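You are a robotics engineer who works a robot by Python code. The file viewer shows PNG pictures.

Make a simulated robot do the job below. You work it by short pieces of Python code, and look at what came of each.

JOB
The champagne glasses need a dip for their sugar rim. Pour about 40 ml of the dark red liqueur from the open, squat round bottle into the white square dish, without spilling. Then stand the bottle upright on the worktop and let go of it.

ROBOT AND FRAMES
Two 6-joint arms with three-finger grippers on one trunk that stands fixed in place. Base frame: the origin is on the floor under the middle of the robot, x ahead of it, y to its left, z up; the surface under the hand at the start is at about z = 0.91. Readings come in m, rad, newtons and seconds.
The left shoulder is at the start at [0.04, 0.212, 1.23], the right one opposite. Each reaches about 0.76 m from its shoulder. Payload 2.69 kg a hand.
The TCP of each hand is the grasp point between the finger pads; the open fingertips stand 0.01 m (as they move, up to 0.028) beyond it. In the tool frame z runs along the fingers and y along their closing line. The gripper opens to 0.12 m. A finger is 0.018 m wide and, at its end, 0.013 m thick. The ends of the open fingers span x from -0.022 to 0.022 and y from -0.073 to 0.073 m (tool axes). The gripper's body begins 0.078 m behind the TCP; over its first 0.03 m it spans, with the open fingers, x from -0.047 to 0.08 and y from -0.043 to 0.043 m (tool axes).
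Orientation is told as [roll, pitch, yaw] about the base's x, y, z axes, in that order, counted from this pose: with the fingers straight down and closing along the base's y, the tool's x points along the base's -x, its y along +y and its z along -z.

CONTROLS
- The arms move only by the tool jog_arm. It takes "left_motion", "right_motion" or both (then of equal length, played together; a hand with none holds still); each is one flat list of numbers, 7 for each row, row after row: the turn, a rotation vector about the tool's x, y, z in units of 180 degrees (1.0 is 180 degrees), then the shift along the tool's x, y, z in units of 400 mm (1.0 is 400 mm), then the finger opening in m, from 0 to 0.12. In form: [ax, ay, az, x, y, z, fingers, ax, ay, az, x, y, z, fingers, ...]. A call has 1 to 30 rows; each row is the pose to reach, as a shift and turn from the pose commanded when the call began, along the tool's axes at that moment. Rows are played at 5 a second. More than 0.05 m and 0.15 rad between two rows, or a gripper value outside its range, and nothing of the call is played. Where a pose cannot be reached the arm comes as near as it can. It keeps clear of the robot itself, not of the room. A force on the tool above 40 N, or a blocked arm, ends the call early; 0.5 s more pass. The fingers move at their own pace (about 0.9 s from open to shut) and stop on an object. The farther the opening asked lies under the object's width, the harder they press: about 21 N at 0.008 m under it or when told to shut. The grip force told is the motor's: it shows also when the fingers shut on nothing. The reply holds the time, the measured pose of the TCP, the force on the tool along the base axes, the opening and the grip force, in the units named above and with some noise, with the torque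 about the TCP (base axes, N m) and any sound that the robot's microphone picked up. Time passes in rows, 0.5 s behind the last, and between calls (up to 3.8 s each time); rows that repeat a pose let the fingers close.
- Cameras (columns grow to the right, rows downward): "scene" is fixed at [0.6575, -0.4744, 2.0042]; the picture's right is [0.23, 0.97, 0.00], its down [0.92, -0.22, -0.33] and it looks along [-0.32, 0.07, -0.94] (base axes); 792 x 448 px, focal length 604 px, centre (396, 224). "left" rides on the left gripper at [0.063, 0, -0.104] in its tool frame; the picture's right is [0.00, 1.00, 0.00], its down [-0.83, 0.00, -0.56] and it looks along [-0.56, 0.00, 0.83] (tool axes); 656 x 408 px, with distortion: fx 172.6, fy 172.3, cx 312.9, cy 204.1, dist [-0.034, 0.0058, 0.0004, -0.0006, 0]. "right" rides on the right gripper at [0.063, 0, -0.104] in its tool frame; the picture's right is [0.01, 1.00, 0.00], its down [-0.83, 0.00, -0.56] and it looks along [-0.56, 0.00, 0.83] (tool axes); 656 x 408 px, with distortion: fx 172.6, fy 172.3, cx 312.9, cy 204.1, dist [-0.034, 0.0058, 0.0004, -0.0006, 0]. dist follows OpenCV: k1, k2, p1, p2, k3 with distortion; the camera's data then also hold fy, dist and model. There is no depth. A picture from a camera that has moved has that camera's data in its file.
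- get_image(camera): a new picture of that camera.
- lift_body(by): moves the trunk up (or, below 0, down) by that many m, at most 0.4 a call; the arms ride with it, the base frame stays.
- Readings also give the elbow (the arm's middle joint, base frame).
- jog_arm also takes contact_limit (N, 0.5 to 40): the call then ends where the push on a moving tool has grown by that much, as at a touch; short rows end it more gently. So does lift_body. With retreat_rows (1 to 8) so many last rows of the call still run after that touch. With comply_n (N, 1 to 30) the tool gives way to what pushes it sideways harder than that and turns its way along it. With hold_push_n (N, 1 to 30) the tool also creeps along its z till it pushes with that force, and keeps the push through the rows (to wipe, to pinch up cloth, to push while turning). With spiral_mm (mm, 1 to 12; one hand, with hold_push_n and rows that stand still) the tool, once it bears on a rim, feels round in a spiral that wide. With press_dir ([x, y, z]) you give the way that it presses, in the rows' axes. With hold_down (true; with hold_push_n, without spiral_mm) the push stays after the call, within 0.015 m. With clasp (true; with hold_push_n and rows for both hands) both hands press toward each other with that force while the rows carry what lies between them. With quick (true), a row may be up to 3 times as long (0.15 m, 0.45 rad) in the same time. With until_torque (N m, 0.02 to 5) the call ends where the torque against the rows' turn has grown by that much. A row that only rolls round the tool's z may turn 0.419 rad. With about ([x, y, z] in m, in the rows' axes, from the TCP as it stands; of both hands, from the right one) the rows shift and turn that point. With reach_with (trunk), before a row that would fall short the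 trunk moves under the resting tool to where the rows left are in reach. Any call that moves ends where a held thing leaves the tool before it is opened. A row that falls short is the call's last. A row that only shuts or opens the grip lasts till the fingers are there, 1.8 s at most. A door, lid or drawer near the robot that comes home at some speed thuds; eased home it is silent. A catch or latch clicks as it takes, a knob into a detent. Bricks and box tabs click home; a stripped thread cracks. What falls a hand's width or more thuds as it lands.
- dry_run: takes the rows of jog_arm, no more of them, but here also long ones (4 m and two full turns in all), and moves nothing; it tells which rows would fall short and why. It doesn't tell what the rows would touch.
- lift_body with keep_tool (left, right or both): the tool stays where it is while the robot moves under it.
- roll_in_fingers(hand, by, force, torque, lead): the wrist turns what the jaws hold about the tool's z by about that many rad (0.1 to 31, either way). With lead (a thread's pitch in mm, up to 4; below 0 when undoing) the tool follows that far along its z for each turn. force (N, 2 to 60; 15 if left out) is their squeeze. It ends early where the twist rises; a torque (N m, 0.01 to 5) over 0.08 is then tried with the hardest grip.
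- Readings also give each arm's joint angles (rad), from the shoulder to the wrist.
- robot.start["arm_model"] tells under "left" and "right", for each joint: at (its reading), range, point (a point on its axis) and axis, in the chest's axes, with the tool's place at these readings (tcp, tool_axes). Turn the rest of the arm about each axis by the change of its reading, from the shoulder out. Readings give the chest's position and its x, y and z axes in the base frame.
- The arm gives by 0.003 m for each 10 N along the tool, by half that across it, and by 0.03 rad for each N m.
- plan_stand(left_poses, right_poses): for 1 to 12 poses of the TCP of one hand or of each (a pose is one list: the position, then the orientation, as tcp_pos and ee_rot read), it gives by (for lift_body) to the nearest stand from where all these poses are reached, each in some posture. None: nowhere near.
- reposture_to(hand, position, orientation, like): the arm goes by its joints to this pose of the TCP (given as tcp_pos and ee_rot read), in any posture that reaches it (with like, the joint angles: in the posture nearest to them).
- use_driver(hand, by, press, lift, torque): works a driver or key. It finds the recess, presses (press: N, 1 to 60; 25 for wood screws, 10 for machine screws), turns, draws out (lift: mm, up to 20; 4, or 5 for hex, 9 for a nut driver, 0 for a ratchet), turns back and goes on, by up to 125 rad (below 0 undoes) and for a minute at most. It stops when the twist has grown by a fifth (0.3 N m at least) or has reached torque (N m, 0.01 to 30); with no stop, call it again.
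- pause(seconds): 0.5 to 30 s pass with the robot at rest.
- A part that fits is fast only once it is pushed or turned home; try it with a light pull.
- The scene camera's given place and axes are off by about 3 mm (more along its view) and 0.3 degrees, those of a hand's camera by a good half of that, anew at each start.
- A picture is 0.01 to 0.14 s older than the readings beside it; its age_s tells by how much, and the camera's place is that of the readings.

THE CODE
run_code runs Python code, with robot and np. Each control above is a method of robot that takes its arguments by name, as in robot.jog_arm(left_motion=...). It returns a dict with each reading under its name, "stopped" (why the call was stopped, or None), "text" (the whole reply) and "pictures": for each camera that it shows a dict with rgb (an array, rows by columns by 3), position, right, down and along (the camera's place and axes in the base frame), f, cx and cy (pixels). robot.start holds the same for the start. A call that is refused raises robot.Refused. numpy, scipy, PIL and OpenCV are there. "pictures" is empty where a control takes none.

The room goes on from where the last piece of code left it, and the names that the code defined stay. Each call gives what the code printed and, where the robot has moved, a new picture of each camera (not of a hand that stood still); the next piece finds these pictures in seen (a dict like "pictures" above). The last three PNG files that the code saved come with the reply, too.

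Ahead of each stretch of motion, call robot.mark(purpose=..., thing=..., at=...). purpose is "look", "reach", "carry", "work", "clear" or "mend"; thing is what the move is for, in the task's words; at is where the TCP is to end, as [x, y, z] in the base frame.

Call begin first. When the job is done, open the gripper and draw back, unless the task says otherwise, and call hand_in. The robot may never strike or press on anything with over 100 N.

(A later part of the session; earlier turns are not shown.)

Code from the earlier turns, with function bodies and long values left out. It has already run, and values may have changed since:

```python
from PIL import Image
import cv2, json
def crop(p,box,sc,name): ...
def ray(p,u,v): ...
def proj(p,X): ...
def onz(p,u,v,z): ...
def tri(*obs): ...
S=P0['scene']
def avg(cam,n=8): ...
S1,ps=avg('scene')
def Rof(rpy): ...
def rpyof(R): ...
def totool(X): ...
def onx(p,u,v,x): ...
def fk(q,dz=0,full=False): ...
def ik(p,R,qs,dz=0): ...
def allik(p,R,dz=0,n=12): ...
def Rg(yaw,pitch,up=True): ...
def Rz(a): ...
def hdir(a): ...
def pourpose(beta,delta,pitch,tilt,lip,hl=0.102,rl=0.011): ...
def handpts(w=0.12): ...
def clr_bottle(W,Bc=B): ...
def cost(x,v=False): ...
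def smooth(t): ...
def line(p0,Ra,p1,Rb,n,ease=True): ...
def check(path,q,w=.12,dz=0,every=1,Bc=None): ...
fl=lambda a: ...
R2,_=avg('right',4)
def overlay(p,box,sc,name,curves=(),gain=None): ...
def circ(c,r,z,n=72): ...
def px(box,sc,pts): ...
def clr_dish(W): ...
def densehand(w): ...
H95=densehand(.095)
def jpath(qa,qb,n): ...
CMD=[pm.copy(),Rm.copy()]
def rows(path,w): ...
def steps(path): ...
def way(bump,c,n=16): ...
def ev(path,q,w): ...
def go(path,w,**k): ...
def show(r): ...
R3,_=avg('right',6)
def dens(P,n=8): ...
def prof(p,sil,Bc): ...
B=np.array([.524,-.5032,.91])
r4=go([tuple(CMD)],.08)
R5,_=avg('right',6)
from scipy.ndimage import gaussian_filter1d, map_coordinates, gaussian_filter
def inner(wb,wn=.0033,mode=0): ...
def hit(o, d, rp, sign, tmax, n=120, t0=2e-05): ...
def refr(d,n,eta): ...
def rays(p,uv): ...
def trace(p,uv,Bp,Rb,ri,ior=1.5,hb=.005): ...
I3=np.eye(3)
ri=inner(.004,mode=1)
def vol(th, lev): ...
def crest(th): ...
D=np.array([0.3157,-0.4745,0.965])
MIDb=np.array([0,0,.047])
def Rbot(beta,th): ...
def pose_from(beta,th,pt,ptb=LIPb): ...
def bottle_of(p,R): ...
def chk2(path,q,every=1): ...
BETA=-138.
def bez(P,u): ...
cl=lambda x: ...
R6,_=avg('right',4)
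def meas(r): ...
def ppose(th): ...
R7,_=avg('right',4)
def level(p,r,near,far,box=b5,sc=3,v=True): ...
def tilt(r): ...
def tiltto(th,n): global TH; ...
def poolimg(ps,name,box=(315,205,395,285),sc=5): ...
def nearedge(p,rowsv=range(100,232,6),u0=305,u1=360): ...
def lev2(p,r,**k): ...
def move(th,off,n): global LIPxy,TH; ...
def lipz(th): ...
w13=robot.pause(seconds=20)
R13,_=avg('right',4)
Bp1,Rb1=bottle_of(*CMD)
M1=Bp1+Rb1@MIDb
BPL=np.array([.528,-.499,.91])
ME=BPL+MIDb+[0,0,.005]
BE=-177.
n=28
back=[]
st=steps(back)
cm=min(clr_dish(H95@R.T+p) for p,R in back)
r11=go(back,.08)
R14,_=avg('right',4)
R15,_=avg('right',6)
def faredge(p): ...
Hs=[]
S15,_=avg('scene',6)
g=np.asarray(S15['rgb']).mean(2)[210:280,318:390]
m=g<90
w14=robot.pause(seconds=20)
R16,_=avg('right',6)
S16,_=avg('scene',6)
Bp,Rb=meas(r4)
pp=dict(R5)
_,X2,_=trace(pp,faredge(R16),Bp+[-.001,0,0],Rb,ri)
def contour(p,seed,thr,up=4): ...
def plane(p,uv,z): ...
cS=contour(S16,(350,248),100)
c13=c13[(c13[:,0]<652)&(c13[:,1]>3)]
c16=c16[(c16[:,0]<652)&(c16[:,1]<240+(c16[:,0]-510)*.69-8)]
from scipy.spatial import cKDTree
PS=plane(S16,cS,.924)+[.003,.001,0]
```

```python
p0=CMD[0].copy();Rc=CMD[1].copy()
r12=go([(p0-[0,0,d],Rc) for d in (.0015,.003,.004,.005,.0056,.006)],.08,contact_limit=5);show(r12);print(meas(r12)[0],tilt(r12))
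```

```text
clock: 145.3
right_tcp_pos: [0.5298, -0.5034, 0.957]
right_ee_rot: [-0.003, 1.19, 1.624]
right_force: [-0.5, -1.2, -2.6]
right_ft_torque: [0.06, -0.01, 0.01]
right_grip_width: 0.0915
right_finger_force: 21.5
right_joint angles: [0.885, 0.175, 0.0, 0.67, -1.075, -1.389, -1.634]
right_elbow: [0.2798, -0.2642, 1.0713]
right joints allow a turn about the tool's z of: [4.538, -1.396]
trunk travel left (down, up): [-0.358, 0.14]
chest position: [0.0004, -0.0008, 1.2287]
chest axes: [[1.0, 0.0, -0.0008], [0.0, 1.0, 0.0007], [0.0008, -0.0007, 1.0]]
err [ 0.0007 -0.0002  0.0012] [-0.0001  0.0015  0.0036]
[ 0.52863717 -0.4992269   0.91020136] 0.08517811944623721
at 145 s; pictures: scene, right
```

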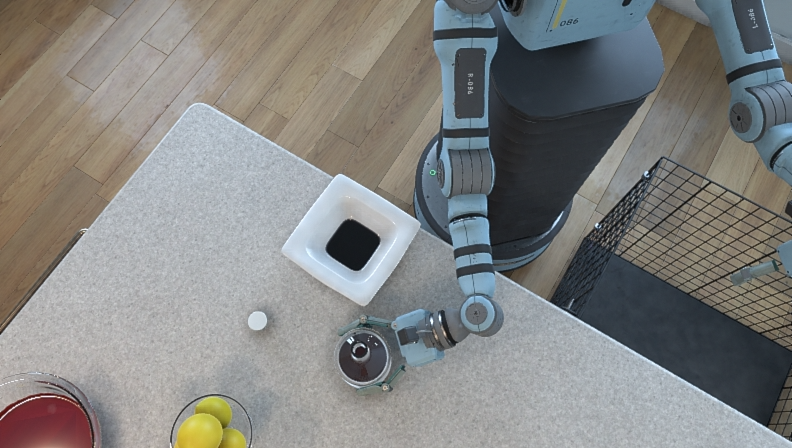

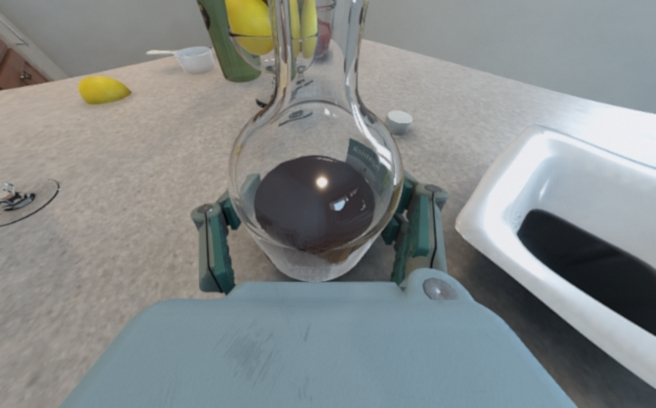

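```python
p0=CMD[0].copy();Rc=CMD[1].copy();END=p0-.125*Rc[:,2]+[0,0,.035];c=p0-.08*Rc[:,2]+[0,0,.004]
out=[(bez([p0,c,END],smooth(t)),Rc) for t in np.arange(1,11)/10]
check(out,np.array(r12['right_joint angles']),.112,every=3,Bc=meas(r12)[0])
d=robot.dry_run(right_motion=rows(out,.112));print(d['text']);assert 'every row is in reach' in d['text']
robot.mark(purpose='clear',thing='the open, squat round bottle',at=fl(END))
r13=go([(p0,Rc)],.112);print(r13['right_grip_width'],r13['right_force'])
assert r13['right_grip_width']>.108
r14=go(out,[.112]*6+[.116,.12,.12,.12]);show(r14)
R17,_=avg('right',6);S17,_=avg('scene',6)
poolimg([R3,R17],'a.png',(255,30,370,250),6)
poolimg([S1,S17],'b.png',(240,160,490,400),3)
```

```text
0 [ 0.529 -0.499  0.958] [ 0.88  0.17  0.    0.67 -1.08 -1.4  -1.63] 0.0 bot 0.008 dish 0.010 zmin 0.932 elb [ 0.28 -0.26  1.07]
3 [ 0.527 -0.455  0.981] [ 0.84  0.08  0.    0.88 -1.12 -1.53 -1.75] 0.0 bot 0.012 dish 0.020 zmin 0.955 elb [ 0.28 -0.24  1.05]
6 [ 0.524 -0.407  1.017] [ 0.84 -0.02  0.    1.04 -1.21 -1.64 -1.86] 0.0 bot 0.046 dish 0.056 zmin 0.991 elb [ 0.28 -0.21  1.05]
9 [ 0.523 -0.387  1.037] [ 0.85 -0.07  0.    1.08 -1.25 -1.69 -1.92] 0.0 bot 0.068 dish 0.077 zmin 1.011 elb [ 0.28 -0.19  1.06]
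every row is in reach
0.1122 [0.0, 0.0, 0.5]
clock: 148.8
right_tcp_pos: [0.5228, -0.3871, 1.038]
right_ee_rot: [0.0, 1.191, 1.625]
right_force: [0.7, 0.3, 0.3]
right_ft_torque: [-0.04, -0.01, -0.03]
right_grip_width: 0.1202
right_finger_force: 0.0
right_joint angles: [0.855, -0.068, 0.0, 1.084, -1.258, -1.691, -1.922]
right_elbow: [0.2777, -0.1905, 1.0595]
right joints allow a turn about the tool's z of: [4.887, -1.047]
trunk travel left (down, up): [-0.358, 0.14]
chest position: [0.0012, -0.0, 1.2305]
chest axes: [[1.0, 0.0, -0.0002], [0.0, 1.0, 0.0], [0.0002, 0.0, 1.0]]
err [-0.0001  0.0002  0.0007] [-0.0011  0.0025  0.0018]
at 149 s; pictures: scene, right, a.png, b.png
```

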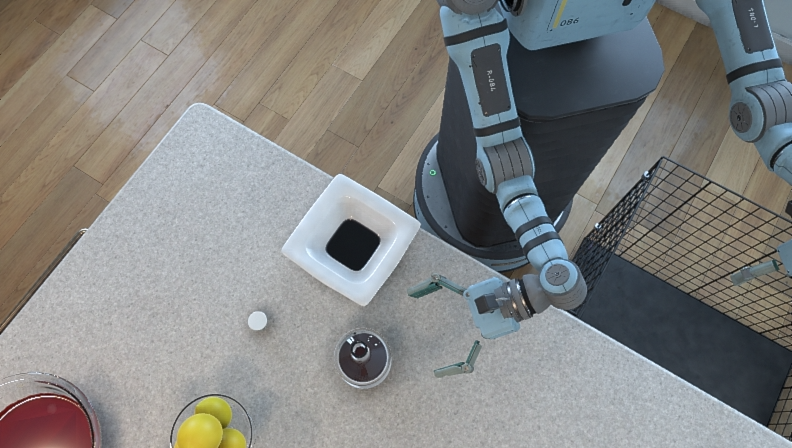

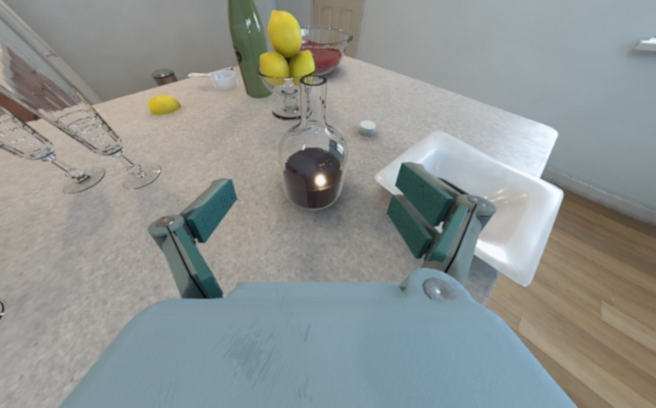

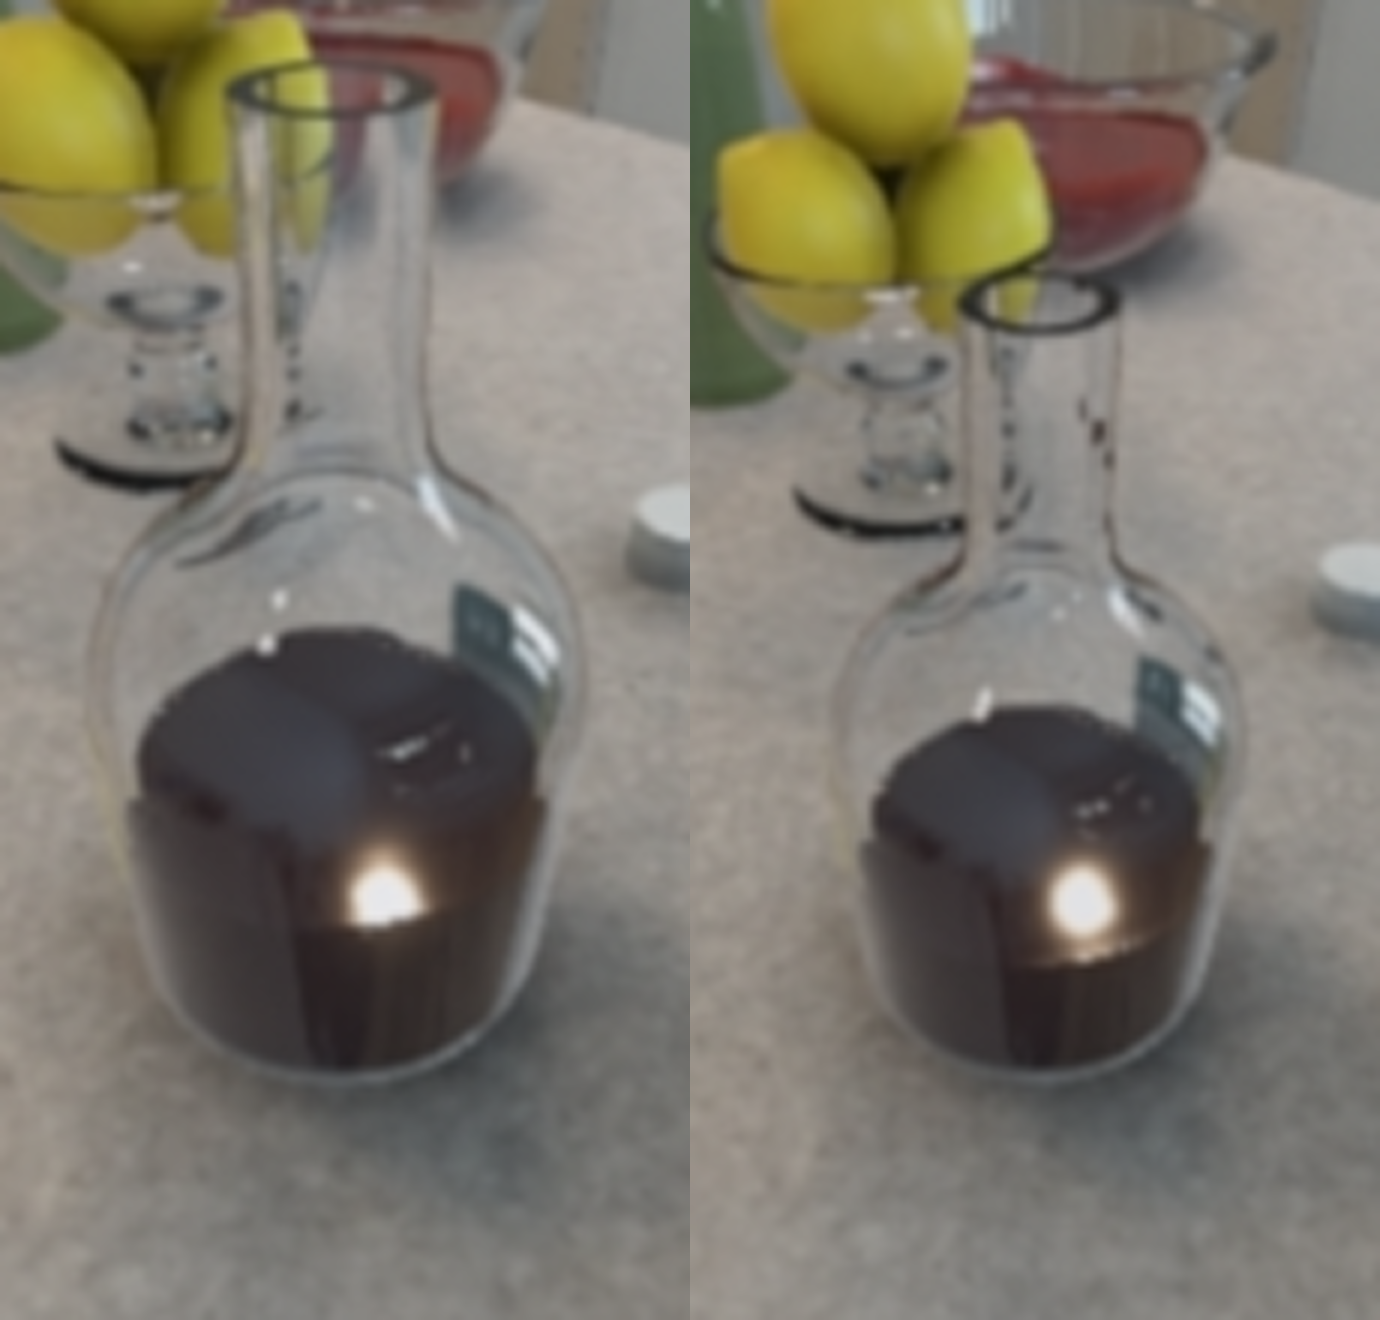

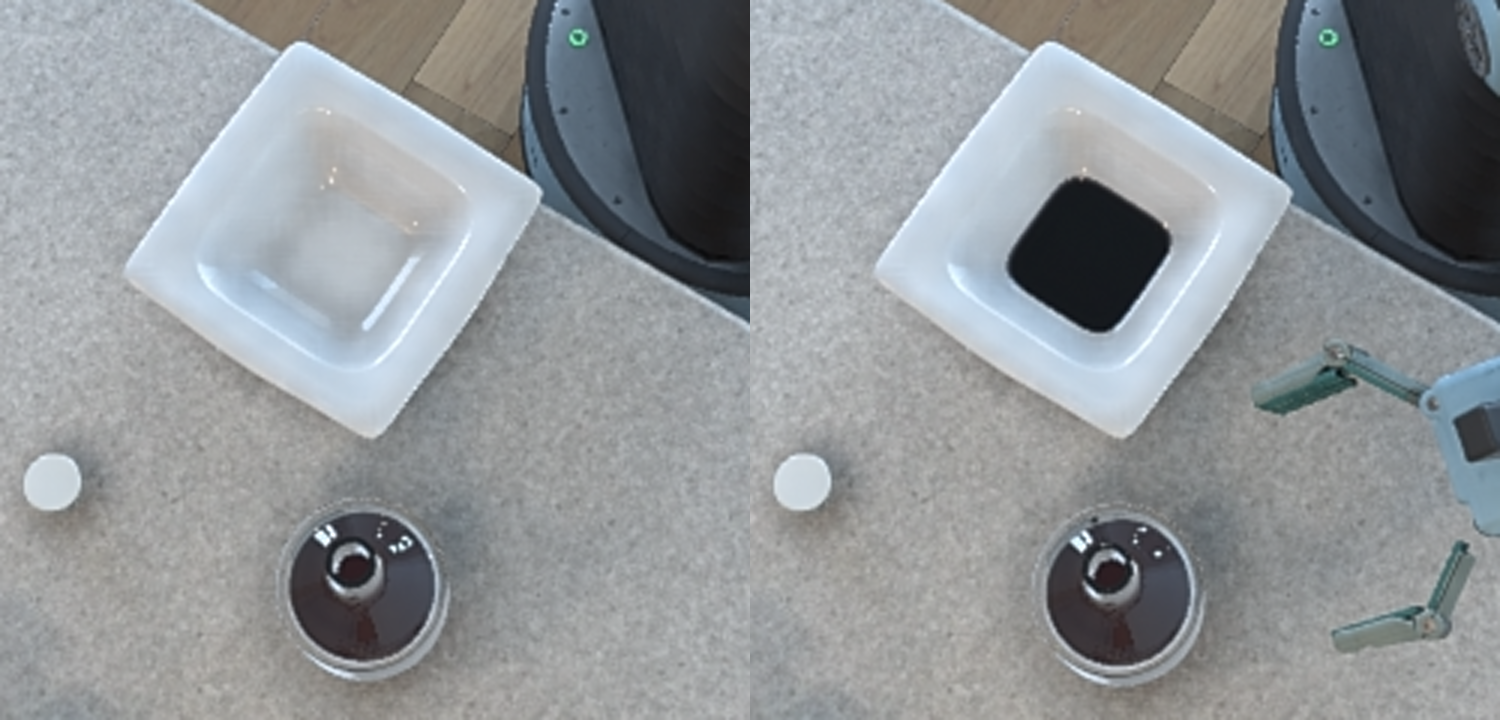

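```python
bb=(255,30,370,250)
for p,Bc,pts,bot,mouth in((R3,B,[(340,927),(380,925),(430,912)],(340,1085),(332,89)),(R17,meas(r12)[0]*[1,1,0]+[0,0,.91],[(1045-690,965),(1080-690,962),(1125-690,947)],(1040-690,1085),(1040-690,303))):
    X1,_,o=trace(p,px(bb,6,pts),Bc,I3,ri)
    b=onz(p,*px(bb,6,[bot])[0],.91);m=onz(p,*px(bb,6,[mouth])[0],1.0678)
    print((X1[:,2]*1e3).round(1),'bottom r',np.hypot(*(b-Bc)[:2]).round(4),'mouth off',(m-Bc).round(4))
poolimg([R3,R17],'a.png',(270,150,355,220),9)
```

```text
[53.8 53.6 54.4] bottom r 0.0445 mouth off [ 0.     -0.0011  0.1578]
[50.8 50.2 50.7] bottom r 0.0435 mouth off [-0.003  -0.0034  0.1578]
at 149 s; pictures: a.png
```

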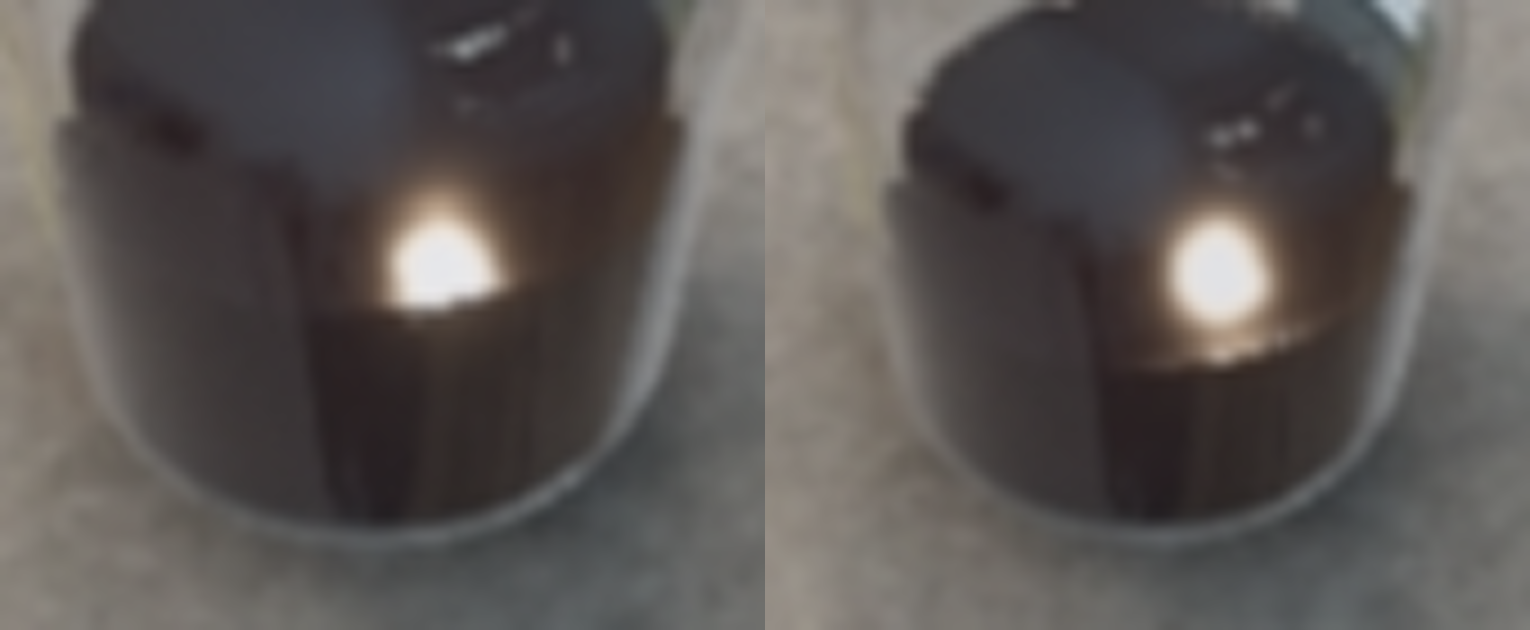

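```python
Rd=Rz(43.6)
def ortho(p,z,off=(0,0,0),half=.06,n=480):
    a=np.linspace(-half,half,n);Q=np.stack(np.meshgrid(a,a),-1).reshape(-1,2)
    W=np.c_[Q,np.zeros(len(Q))]@Rd.T+[D[0],D[1],z]-off;uv=proj(p,W).astype(np.float32).reshape(n,n,2)
    return cv2.remap(np.asarray(p['rgb'],np.float32),uv[...,0],uv[...,1],cv2.INTER_CUBIC)
def stretch(a):
    g=a.mean(2);v=g[120:360,120:360];v=v[v>30];lo,hi=np.percentile(v,2)-12,np.percentile(v,98)+28
    return ((a-lo)*255/(hi-lo)).clip(0,255).astype(np.uint8)
PSq=((plane(S16,cS,.9215)+[.003,.001,0]-D)@Rd)[:,:2]
def draw(a):
    a=np.ascontiguousarray(a)
    for x,y in PSq[::8]: cv2.circle(a,(int(round((x+.06)*4000)),int(round((y+.06)*4000))),1,(255,0,0),-1)
    return a
for p in (R2,R6,R5,R7,R13,R16): print(((p['position']-D)@Rd).round(3))
Image.fromarray(np.concatenate([np.concatenate([draw(stretch(ortho(p,z))) for p in (R2,R6,R5)],1) for z in (.917,.913)],0)).save('a.png')
Image.fromarray(np.concatenate([draw(ortho(p,.9215,o).clip(0,255).astype(np.uint8)) for p,o in ((S16,(.003,.001,0)),(R13,(0,0,0)),(R16,(0,0,0)))],1)).save('b.png')
overlay(R5,(440,110,656,408),4,'c.png',gain=(130,230))
```

```text
[ 0.055 -0.027  0.244]
[0.083 0.054 0.154]
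[ 0.177 -0.112  0.089]
[0.042 0.068 0.092]
[0.015 0.07  0.094]
[ 0.182 -0.112  0.094]
at 149 s; pictures: a.png, b.png, c.png
```

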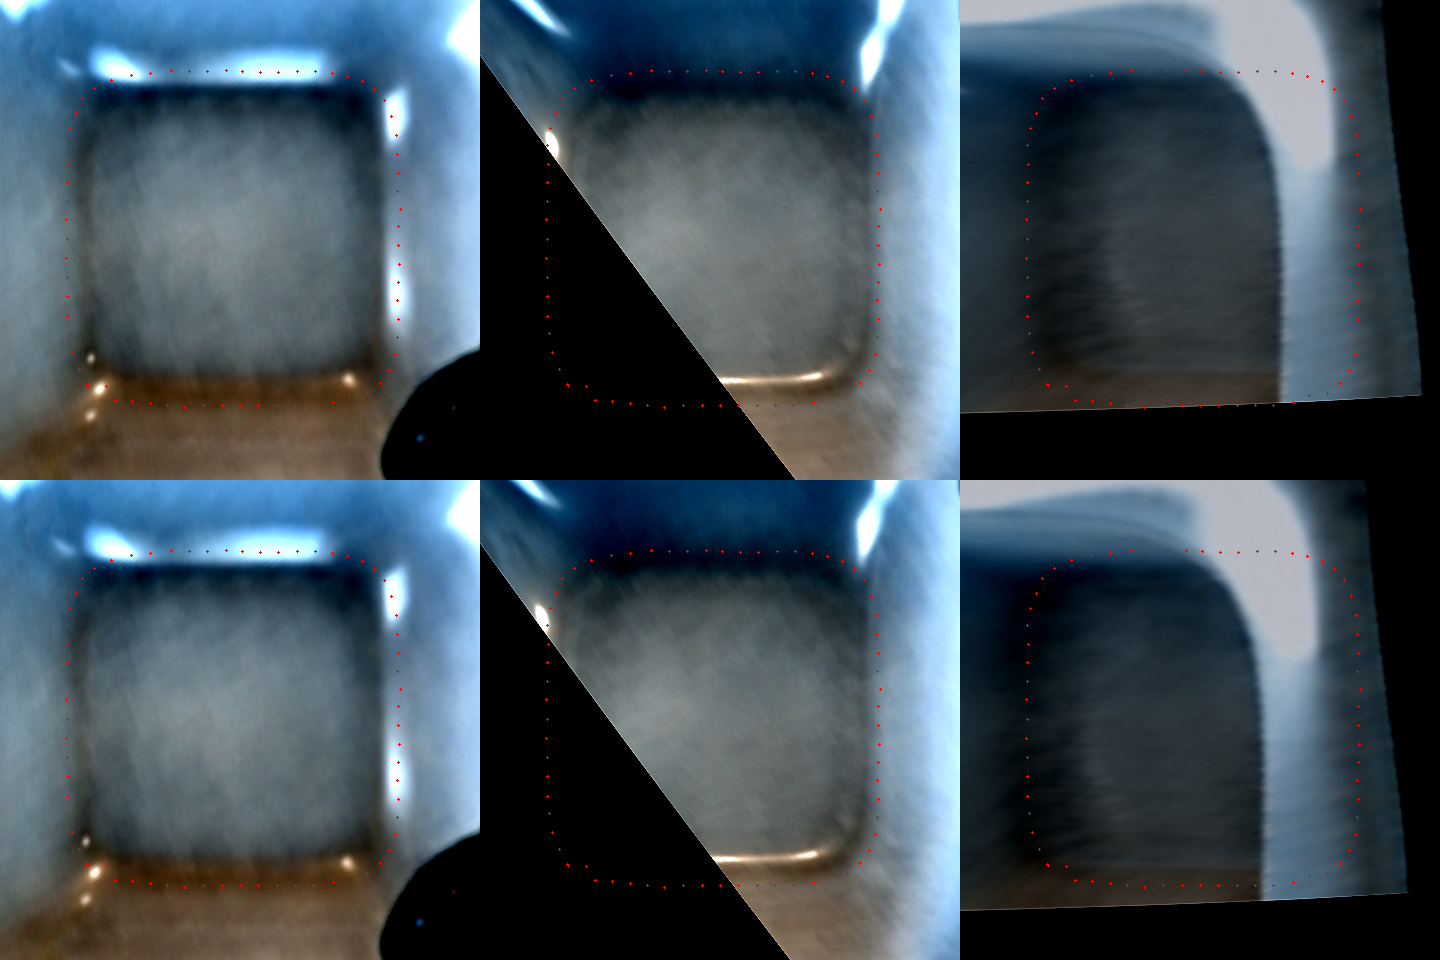

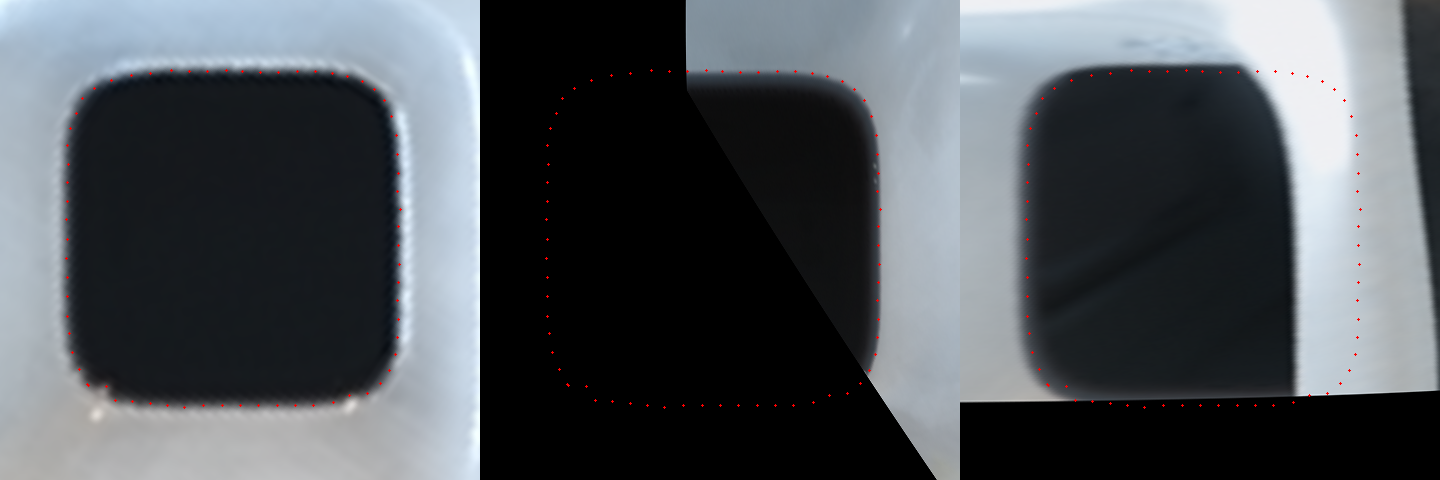

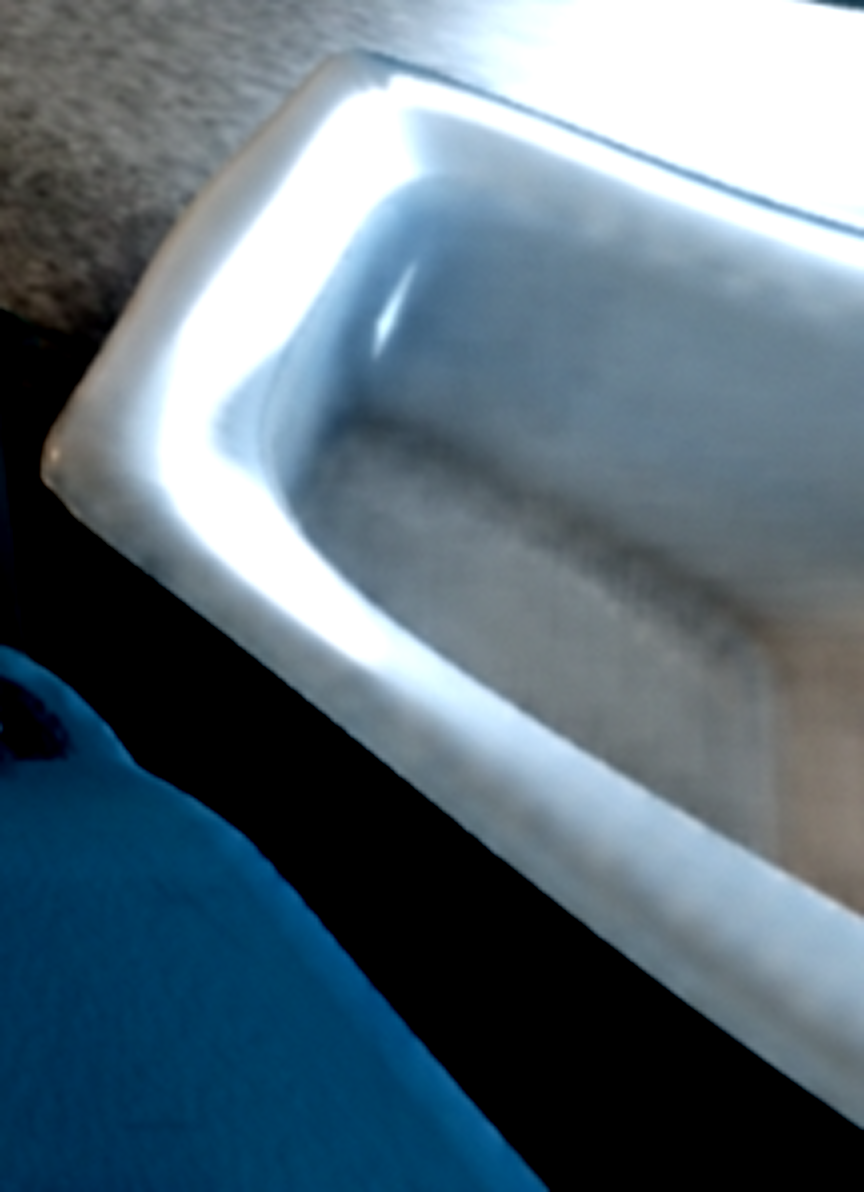

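Request:
hand_in()

```text
Handed in.
```

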